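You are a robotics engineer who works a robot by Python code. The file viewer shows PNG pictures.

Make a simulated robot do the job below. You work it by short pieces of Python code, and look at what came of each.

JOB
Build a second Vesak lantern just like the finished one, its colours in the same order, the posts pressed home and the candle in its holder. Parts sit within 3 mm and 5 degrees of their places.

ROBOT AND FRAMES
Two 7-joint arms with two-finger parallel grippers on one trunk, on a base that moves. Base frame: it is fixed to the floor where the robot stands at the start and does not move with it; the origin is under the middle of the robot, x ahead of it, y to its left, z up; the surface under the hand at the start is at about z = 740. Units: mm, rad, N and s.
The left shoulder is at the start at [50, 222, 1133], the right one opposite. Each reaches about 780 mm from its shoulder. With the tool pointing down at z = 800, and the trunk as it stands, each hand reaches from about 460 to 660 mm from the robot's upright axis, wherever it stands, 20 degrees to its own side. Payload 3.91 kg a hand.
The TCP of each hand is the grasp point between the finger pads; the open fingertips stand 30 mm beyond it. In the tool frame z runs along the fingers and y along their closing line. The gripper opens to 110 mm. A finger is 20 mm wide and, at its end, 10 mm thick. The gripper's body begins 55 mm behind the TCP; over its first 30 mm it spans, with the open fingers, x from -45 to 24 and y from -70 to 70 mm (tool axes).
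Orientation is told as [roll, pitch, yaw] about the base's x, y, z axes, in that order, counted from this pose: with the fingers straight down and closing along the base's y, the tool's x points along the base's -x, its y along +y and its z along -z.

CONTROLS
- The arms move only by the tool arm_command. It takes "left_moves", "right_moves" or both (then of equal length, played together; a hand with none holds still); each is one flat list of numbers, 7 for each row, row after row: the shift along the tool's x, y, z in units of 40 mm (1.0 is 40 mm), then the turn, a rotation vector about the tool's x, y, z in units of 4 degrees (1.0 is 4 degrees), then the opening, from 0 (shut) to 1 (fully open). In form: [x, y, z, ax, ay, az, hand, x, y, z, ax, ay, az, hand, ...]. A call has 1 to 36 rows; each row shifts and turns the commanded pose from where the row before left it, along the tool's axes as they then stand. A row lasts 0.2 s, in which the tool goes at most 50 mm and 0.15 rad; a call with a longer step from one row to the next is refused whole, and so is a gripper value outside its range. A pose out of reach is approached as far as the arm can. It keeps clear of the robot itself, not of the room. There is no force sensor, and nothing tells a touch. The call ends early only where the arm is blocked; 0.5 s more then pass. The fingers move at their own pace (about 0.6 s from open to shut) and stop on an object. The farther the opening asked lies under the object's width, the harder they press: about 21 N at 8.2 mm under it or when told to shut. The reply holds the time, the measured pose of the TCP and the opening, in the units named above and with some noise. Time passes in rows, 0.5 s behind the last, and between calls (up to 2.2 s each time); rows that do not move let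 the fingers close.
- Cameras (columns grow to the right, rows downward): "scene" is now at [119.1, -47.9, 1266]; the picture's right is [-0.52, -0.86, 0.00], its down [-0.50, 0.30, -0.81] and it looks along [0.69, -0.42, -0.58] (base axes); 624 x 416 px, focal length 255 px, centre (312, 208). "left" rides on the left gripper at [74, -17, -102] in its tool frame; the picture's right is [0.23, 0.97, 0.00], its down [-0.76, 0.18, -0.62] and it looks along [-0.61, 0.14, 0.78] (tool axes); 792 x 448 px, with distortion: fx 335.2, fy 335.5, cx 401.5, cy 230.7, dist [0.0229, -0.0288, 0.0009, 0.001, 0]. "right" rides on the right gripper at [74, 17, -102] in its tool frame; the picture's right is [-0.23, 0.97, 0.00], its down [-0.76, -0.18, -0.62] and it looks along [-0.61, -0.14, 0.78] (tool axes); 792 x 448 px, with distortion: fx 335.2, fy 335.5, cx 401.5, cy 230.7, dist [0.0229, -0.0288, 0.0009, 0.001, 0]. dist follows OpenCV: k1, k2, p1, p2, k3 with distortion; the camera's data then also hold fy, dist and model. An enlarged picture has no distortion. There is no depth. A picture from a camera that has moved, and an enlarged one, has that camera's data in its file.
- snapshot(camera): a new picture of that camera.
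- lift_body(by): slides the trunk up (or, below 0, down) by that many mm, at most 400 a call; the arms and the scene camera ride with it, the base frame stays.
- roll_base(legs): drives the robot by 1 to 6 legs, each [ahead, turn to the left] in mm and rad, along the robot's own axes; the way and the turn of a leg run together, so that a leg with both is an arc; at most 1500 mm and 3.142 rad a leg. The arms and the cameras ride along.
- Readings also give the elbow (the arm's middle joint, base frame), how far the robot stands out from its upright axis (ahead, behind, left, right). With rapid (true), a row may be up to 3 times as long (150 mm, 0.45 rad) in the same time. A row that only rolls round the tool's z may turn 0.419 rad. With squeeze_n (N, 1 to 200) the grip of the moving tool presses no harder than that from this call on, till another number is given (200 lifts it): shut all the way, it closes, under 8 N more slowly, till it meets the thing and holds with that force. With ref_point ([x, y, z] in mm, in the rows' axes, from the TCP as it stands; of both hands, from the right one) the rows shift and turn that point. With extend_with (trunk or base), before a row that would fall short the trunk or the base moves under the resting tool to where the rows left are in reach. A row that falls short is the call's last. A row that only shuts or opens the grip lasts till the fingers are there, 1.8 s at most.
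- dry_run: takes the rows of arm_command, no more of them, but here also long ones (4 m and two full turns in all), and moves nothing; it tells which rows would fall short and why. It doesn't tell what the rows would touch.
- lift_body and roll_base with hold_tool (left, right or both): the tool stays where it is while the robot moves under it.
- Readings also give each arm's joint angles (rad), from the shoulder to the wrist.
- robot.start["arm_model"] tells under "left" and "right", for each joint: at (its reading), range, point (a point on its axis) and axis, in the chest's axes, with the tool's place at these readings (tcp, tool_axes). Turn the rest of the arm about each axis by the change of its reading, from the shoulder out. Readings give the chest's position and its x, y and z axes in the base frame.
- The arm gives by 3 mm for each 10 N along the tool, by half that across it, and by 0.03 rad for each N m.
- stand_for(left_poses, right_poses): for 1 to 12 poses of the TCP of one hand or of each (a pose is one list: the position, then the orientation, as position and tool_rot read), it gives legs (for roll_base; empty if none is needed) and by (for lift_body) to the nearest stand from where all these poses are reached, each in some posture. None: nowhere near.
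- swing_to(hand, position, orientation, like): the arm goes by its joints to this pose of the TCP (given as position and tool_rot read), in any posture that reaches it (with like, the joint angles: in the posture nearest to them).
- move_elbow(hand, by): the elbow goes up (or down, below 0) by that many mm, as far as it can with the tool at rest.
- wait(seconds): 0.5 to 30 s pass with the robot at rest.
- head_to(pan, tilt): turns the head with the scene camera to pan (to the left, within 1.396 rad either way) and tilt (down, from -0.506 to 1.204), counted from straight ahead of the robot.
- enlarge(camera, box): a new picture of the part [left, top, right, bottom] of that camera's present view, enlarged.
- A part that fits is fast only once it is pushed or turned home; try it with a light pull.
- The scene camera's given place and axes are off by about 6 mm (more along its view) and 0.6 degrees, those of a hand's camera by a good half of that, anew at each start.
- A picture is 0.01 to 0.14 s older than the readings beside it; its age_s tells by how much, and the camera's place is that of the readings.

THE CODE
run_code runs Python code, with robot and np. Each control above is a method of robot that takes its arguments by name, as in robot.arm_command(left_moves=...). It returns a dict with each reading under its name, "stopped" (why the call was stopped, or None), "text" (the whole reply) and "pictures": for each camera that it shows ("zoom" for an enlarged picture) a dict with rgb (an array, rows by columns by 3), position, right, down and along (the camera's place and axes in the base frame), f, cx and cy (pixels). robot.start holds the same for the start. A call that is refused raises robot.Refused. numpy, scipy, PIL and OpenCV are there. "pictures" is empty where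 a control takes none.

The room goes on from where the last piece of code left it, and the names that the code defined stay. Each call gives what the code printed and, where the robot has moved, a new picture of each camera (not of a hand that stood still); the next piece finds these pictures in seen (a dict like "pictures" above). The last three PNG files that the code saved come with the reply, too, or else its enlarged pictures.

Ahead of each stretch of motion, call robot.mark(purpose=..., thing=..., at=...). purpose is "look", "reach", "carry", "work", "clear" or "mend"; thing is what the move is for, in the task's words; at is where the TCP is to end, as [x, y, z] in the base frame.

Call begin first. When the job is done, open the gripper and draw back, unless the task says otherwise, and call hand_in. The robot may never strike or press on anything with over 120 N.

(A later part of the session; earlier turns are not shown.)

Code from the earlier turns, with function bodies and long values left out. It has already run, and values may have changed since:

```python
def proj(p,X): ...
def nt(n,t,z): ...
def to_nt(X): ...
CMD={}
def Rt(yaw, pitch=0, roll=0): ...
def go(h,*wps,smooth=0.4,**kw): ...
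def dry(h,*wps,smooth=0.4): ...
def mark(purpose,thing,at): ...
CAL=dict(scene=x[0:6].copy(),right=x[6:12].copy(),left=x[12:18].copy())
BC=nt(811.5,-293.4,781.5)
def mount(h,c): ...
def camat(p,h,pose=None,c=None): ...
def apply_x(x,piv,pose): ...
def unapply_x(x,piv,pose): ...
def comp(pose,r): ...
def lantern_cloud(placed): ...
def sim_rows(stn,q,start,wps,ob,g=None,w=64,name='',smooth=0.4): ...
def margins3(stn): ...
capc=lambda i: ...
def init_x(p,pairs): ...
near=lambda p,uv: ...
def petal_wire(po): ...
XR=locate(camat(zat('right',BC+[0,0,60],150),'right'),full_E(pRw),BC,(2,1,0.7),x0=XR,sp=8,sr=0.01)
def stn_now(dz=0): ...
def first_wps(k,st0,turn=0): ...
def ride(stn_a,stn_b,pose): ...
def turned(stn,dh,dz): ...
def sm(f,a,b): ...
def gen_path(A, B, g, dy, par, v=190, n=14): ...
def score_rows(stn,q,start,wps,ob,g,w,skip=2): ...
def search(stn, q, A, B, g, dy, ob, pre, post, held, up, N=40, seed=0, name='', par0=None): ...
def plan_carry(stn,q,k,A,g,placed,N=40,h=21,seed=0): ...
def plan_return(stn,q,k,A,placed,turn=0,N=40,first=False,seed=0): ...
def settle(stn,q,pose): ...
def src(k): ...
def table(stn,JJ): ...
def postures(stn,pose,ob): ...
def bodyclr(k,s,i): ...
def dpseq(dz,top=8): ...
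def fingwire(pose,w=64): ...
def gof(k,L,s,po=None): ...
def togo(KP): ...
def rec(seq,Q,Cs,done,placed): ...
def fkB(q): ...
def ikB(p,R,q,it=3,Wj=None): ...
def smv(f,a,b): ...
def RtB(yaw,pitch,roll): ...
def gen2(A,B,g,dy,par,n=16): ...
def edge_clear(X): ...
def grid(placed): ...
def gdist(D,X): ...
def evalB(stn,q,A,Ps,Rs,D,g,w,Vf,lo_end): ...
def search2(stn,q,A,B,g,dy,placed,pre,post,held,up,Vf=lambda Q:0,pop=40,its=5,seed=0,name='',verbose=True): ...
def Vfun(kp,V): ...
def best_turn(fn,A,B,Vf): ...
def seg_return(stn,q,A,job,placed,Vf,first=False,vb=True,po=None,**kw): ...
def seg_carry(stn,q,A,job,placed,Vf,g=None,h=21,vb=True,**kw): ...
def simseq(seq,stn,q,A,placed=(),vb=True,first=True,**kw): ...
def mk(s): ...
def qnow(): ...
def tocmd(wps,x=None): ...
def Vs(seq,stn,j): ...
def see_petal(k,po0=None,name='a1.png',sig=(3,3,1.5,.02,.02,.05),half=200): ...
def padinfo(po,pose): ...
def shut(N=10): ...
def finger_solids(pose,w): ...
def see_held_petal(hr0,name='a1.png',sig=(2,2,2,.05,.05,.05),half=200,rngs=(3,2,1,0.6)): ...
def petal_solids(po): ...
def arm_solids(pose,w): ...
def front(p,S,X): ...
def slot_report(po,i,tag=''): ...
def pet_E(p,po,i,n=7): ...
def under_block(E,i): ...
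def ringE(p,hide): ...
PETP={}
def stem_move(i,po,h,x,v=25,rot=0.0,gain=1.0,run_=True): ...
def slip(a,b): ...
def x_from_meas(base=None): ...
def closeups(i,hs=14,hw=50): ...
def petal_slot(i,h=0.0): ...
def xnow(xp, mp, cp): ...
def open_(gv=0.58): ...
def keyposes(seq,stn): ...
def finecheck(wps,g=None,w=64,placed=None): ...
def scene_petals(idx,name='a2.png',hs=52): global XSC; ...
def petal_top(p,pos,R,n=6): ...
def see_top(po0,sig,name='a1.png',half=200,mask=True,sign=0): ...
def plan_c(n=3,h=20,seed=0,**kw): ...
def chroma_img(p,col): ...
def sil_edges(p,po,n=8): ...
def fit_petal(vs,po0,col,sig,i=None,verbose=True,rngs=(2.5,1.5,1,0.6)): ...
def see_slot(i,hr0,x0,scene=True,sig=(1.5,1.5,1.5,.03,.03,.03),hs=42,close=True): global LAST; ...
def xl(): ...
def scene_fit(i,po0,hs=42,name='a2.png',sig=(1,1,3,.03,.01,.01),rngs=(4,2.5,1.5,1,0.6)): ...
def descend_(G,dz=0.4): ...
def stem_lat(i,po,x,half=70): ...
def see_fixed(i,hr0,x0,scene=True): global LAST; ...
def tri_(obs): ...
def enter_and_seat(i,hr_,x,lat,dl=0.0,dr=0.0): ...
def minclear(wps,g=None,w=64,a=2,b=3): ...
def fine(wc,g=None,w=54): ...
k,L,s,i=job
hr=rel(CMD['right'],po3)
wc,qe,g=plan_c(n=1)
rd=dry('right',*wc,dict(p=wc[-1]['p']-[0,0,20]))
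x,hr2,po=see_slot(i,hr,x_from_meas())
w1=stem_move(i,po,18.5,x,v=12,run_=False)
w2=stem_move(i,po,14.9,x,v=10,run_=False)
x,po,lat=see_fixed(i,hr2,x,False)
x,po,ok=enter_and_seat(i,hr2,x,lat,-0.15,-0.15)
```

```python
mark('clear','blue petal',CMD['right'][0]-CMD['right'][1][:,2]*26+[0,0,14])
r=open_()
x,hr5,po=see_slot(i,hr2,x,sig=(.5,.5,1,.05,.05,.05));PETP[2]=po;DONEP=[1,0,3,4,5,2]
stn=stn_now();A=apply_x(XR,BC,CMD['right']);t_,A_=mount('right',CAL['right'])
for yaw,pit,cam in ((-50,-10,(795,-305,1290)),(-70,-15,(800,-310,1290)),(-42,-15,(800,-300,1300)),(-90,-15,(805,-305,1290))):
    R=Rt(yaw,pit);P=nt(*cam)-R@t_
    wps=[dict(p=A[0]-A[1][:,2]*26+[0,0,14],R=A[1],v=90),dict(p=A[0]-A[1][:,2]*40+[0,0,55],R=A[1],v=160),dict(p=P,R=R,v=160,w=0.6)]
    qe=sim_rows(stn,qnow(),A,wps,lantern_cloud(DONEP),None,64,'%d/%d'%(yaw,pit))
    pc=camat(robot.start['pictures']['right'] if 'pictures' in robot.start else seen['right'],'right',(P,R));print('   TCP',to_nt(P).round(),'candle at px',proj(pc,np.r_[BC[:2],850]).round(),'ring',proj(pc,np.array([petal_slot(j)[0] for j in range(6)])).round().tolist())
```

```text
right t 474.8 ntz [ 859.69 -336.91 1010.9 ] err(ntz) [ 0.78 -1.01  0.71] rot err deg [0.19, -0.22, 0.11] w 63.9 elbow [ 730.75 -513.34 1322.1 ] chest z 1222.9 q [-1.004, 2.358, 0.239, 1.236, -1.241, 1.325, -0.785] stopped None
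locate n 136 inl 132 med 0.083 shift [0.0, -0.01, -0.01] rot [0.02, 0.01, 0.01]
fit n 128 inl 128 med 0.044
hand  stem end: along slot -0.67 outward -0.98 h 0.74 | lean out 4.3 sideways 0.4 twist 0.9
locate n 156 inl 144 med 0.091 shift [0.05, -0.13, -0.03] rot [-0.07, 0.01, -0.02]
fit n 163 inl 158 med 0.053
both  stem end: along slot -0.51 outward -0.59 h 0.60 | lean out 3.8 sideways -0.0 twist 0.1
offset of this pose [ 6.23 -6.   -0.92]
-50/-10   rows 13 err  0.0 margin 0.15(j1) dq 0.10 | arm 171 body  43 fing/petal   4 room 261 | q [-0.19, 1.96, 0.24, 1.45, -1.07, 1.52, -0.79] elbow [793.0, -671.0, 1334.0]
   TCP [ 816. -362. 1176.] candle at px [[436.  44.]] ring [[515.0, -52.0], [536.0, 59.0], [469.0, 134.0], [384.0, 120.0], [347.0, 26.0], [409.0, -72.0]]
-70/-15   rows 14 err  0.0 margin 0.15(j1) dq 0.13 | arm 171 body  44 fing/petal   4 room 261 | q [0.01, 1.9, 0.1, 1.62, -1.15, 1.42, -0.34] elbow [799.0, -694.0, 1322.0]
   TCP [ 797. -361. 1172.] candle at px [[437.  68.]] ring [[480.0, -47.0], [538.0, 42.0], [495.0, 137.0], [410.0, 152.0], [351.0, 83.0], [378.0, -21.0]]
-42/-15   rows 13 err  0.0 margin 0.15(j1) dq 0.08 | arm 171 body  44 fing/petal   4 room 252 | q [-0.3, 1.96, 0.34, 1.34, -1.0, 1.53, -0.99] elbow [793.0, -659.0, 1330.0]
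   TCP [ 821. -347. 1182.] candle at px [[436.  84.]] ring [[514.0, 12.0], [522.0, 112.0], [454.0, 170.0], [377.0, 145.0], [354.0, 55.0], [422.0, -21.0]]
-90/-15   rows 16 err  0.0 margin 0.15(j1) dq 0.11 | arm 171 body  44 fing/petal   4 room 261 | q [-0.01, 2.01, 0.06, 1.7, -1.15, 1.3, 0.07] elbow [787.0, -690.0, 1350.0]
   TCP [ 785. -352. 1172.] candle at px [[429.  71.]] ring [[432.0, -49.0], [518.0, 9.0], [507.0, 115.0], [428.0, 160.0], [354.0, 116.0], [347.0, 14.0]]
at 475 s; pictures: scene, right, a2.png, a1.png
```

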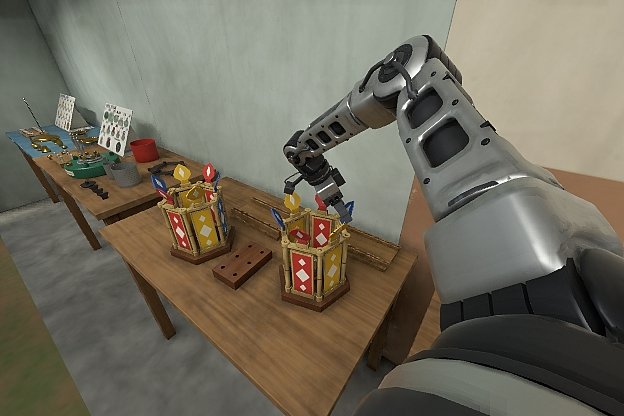

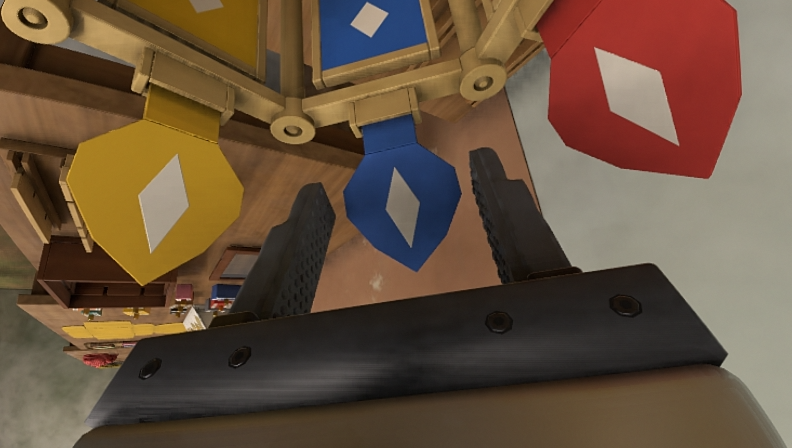

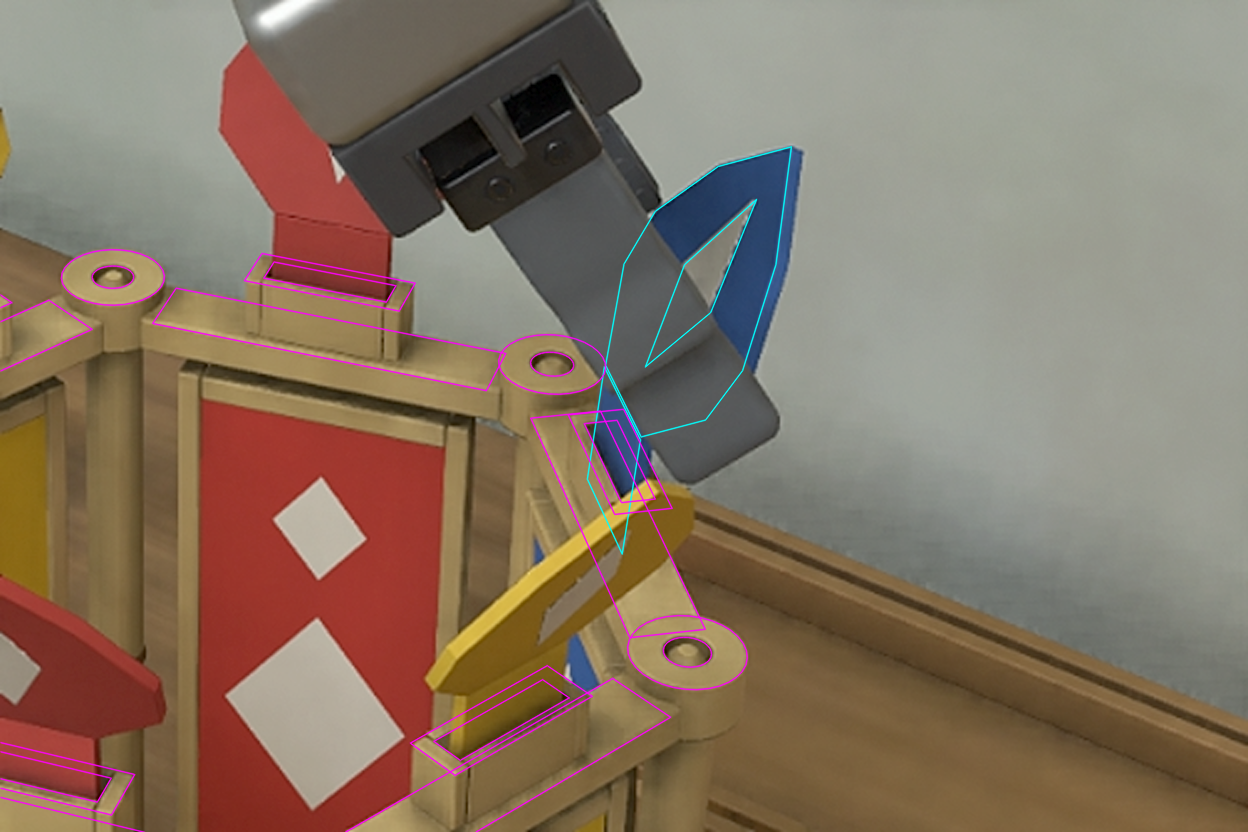

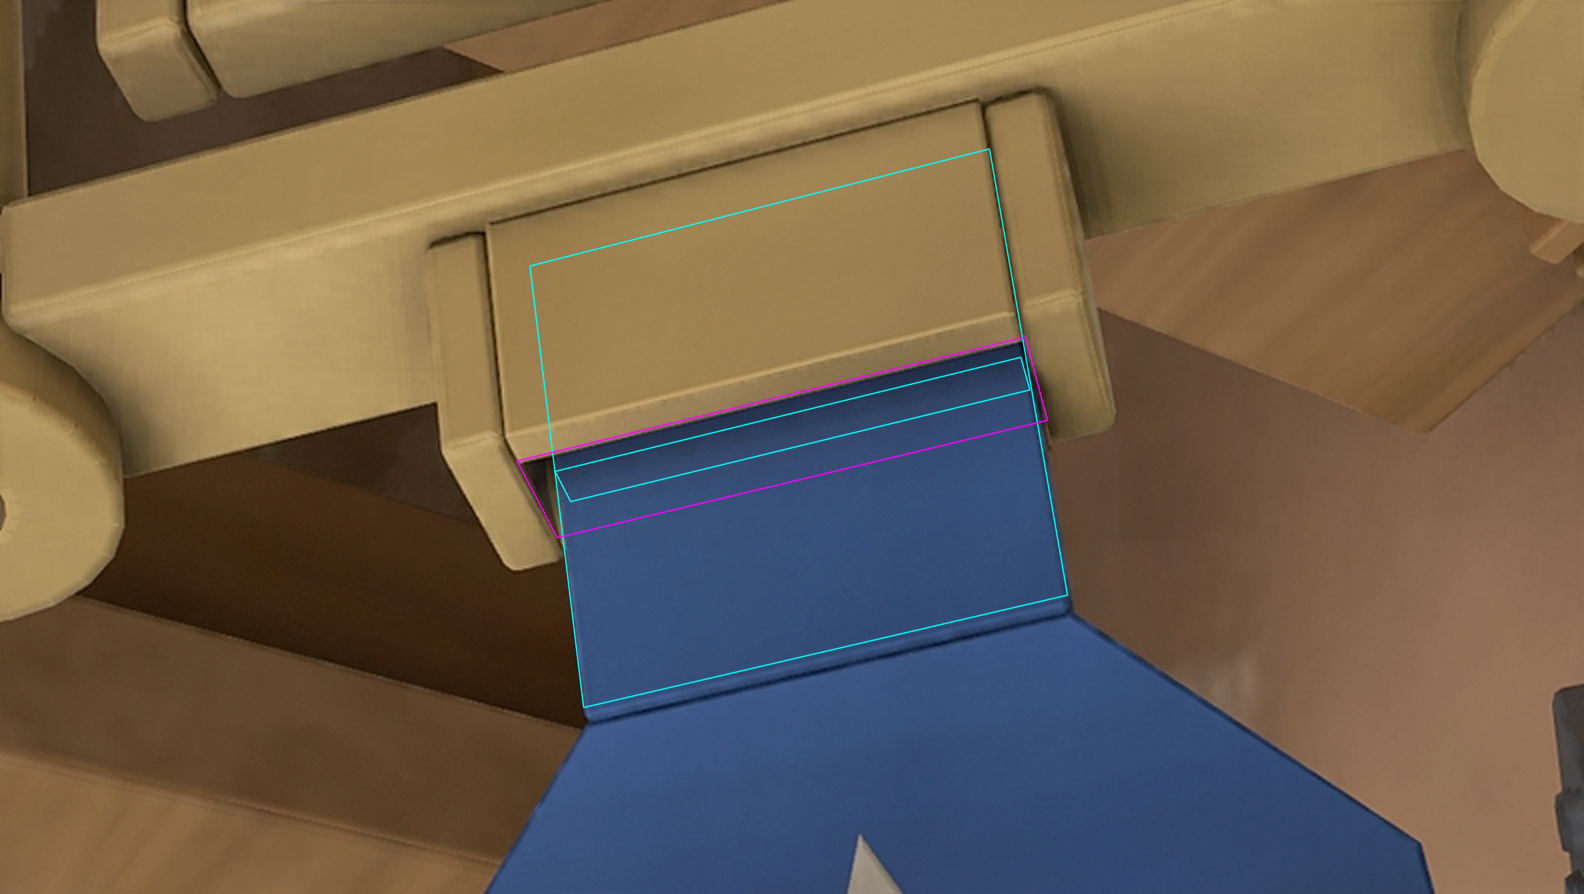

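```python
import inspect
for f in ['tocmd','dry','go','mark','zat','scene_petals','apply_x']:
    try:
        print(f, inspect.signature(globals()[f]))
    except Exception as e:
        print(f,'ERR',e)
A=apply_x(XR,BC,CMD['right'])
print(A[0],A[1])
R=Rt(-42,-20)
P=nt(800,-300,1300)-R@t_
print(P,to_nt(P))
wps=[dict(p=A[0]-A[1][:,2]*26+[0,0,14],R=A[1],v=90),dict(p=A[0]-A[1][:,2]*40+[0,0,55],R=A[1],v=160),dict(p=P,R=R,v=160,w=0.6)]
wc=tocmd(wps)
print(wc)
print(dry('right',*wc))
```

```text
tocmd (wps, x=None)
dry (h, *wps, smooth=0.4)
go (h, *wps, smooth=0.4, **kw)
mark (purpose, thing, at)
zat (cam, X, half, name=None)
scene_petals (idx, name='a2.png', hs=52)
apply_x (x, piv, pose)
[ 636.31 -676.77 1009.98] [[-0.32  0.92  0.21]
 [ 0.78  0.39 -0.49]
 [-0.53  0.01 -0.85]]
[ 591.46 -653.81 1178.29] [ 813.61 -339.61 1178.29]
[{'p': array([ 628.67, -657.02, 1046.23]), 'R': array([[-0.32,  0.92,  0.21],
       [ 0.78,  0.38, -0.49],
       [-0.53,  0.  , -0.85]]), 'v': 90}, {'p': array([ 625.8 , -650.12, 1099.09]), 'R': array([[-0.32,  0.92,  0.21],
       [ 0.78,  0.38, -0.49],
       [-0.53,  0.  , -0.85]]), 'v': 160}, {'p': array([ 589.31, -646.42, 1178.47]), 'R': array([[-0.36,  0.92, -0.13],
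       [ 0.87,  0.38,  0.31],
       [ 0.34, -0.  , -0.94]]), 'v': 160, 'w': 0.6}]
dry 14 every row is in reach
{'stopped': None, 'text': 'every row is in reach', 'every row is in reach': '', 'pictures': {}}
at 475 s; pictures: scene
```

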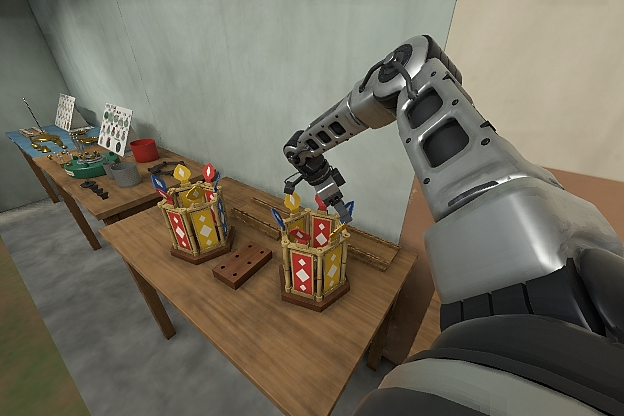

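```python
wps[2]['g']=1.0
wc=tocmd(wps)
mark('clear','blue petal',wc[-1]['p'])
r=go('right',*wc)
print(r['stopped'] if isinstance(r,dict) else r)
print(r['text'][:900] if isinstance(r,dict) else '')
```

```text
right t 478.1 ntz [ 810.16 -335.25 1179.3 ] err(ntz) [ 1.65 -1.41  0.83] rot err deg [0.19, 0.06, -0.05] w 109.9 elbow [ 793.83 -656.95 1313.4 ] chest z 1223.0 q [-0.298, 1.901, 0.375, 1.356, -0.983, 1.497, -0.984] stopped None
None
t: 478.1
left_position: [-169.6, -189.3, 1097.4]
left_tool_rot: [0.002, -0.006, 1.131]
left_width: 29.8
left_joint angles: [-0.593, 2.327, 0.279, 1.585, 2.22, -1.176, 0.29]
left_elbow: [-339.4, -401.7, 1385.1]
right_position: [590.2, -648.4, 1179.3]
right_tool_rot: [0.001, 0.351, -1.177]
right_width: 109.9
right_joint angles: [-0.298, 1.901, 0.375, 1.356, -0.983, 1.497, -0.984]
right_elbow: [438.4, -932.5, 1313.4]
right joints allow a turn about the tool's z of: [4.538, -2.094]
trunk travel left (down, up): [-465.0, 17.0]
robot x, y, heading: [-46.5, -773.7, 1.059]
stands out: [497.0, 293.0, 503.0, 590.0]
chest position: [-48.2, -773.8, 1223.0]
chest axes: [[0.4887, 0.8725, 0.0], [-0.8725, 0.4887, 0.0], [0.0, 0.0, 1.0]]
head pan, tilt: [-0.85, 0.55]
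at 478 s; pictures: scene, right
```

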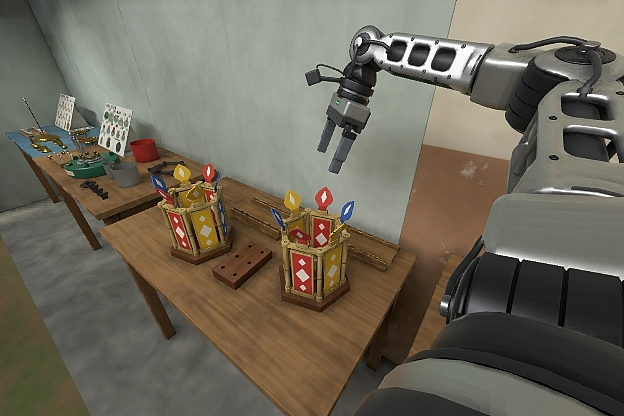

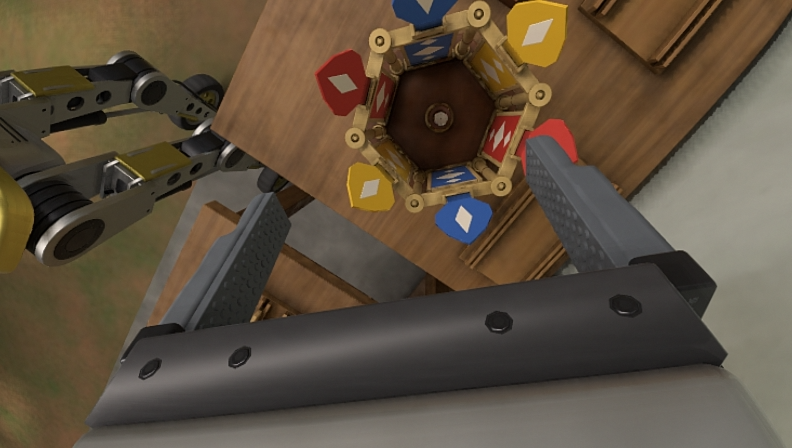

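```python
from PIL import Image
z1=robot.enlarge(camera='scene',box=[255,170,385,320])['pictures']['zoom']
z2=robot.enlarge(camera='scene',box=[130,140,260,290])['pictures']['zoom']
print(z1['rgb'].shape,z2['rgb'].shape)
im=np.concatenate([z2['rgb'],z1['rgb']],1)
Image.fromarray(im).save('f1.png')
z3=robot.enlarge(camera='right',box=[300,0,600,255])['pictures']['zoom']
Image.fromarray(z3['rgb']).save('f2.png')
scene_petals([0,1,2,3,4,5],name='f3.png',hs=62)
```

```text
(416, 624, 3) (416, 624, 3)
locate n 316 inl 284 med 0.099 shift [-0.04, -0.09, 0.06] rot [-0.05, -0.0, -0.05]
fit n 110 inl 101 med 0.042
slot 0 stem end: along slot 0.17 outward -0.30 h 0.48 | lean out 4.2 sideways 0.2 twist -0.4
fit n 111 inl 110 med 0.066
slot 1 stem end: along slot 0.06 outward -0.45 h 0.95 | lean out 2.7 sideways 0.4 twist 0.4
fit n 108 inl 108 med 0.058
slot 2 stem end: along slot -0.50 outward -0.62 h 0.84 | lean out 3.9 sideways 0.0 twist 0.2
fit n 110 inl 107 med 0.123
slot 3 stem end: along slot -0.41 outward -0.37 h 0.52 | lean out 3.5 sideways -0.3 twist -0.2
fit n 109 inl 108 med 0.046
slot 4 stem end: along slot -0.12 outward -0.35 h 0.69 | lean out 3.5 sideways 0.1 twist -0.1
fit n 110 inl 109 med 0.082
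slot 5 stem end: along slot 0.36 outward -0.82 h 0.76 | lean out 3.9 sideways 0.2 twist -0.6
at 478 s; pictures: f1.png, f2.png, f3.png
```

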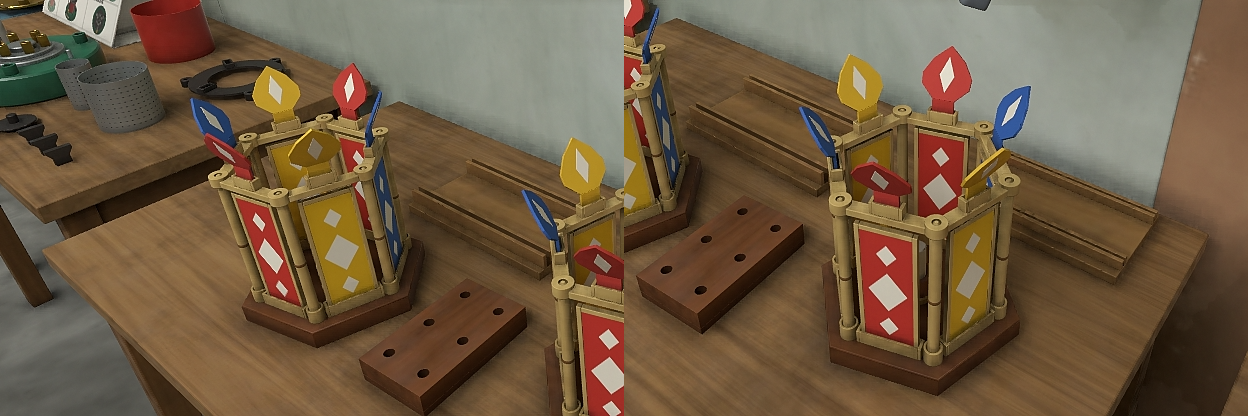

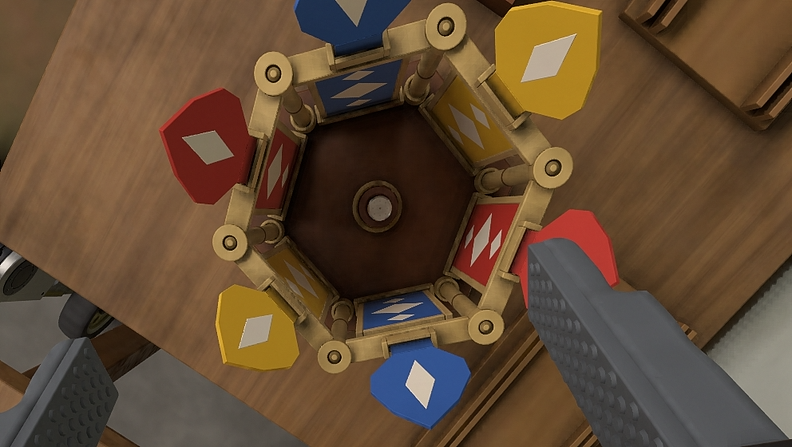

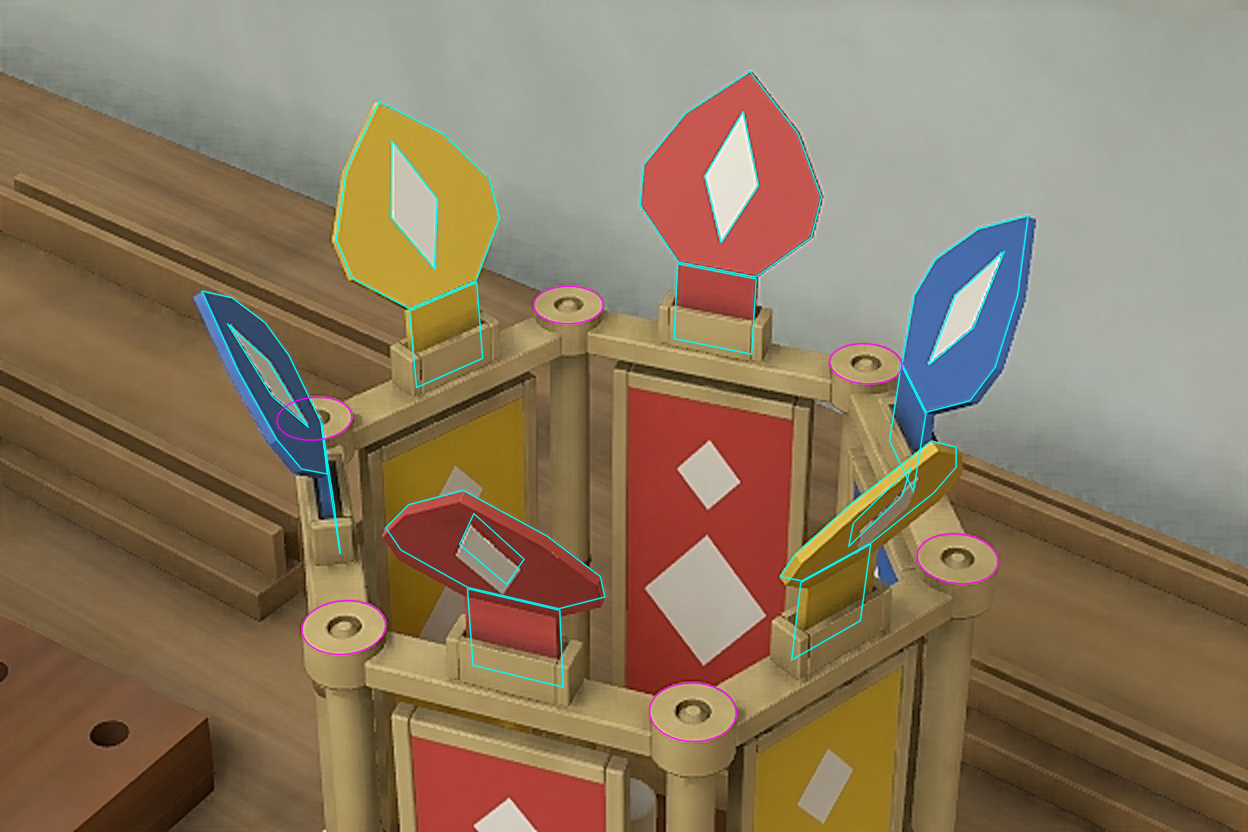

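```python
z4=robot.enlarge(camera='right',box=[400,90,480,146])['pictures']['zoom']
Image.fromarray(z4['rgb']).save('f4.png')
z5=robot.enlarge(camera='scene',box=[270,225,360,315])['pictures']['zoom']
z6=robot.enlarge(camera='scene',box=[155,185,245,275])['pictures']['zoom']
Image.fromarray(np.concatenate([z6['rgb'],z5['rgb']],1)).save('f5.png')
```

```text
at 478 s; pictures: f4.png, f5.png
```

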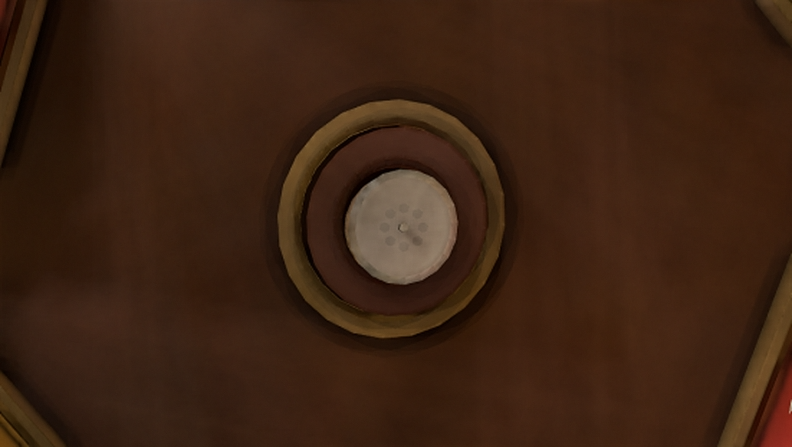

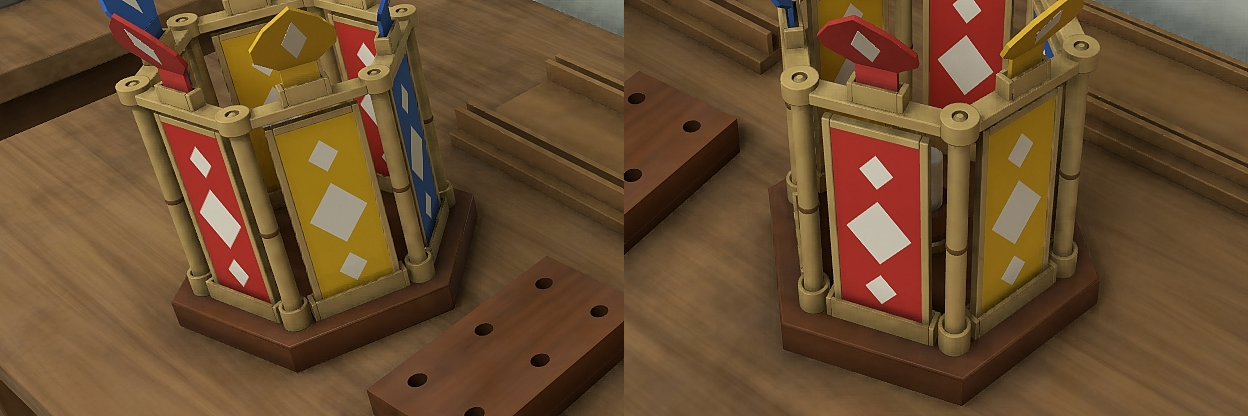

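Request:
hand_in()

```text
Handed in.
```

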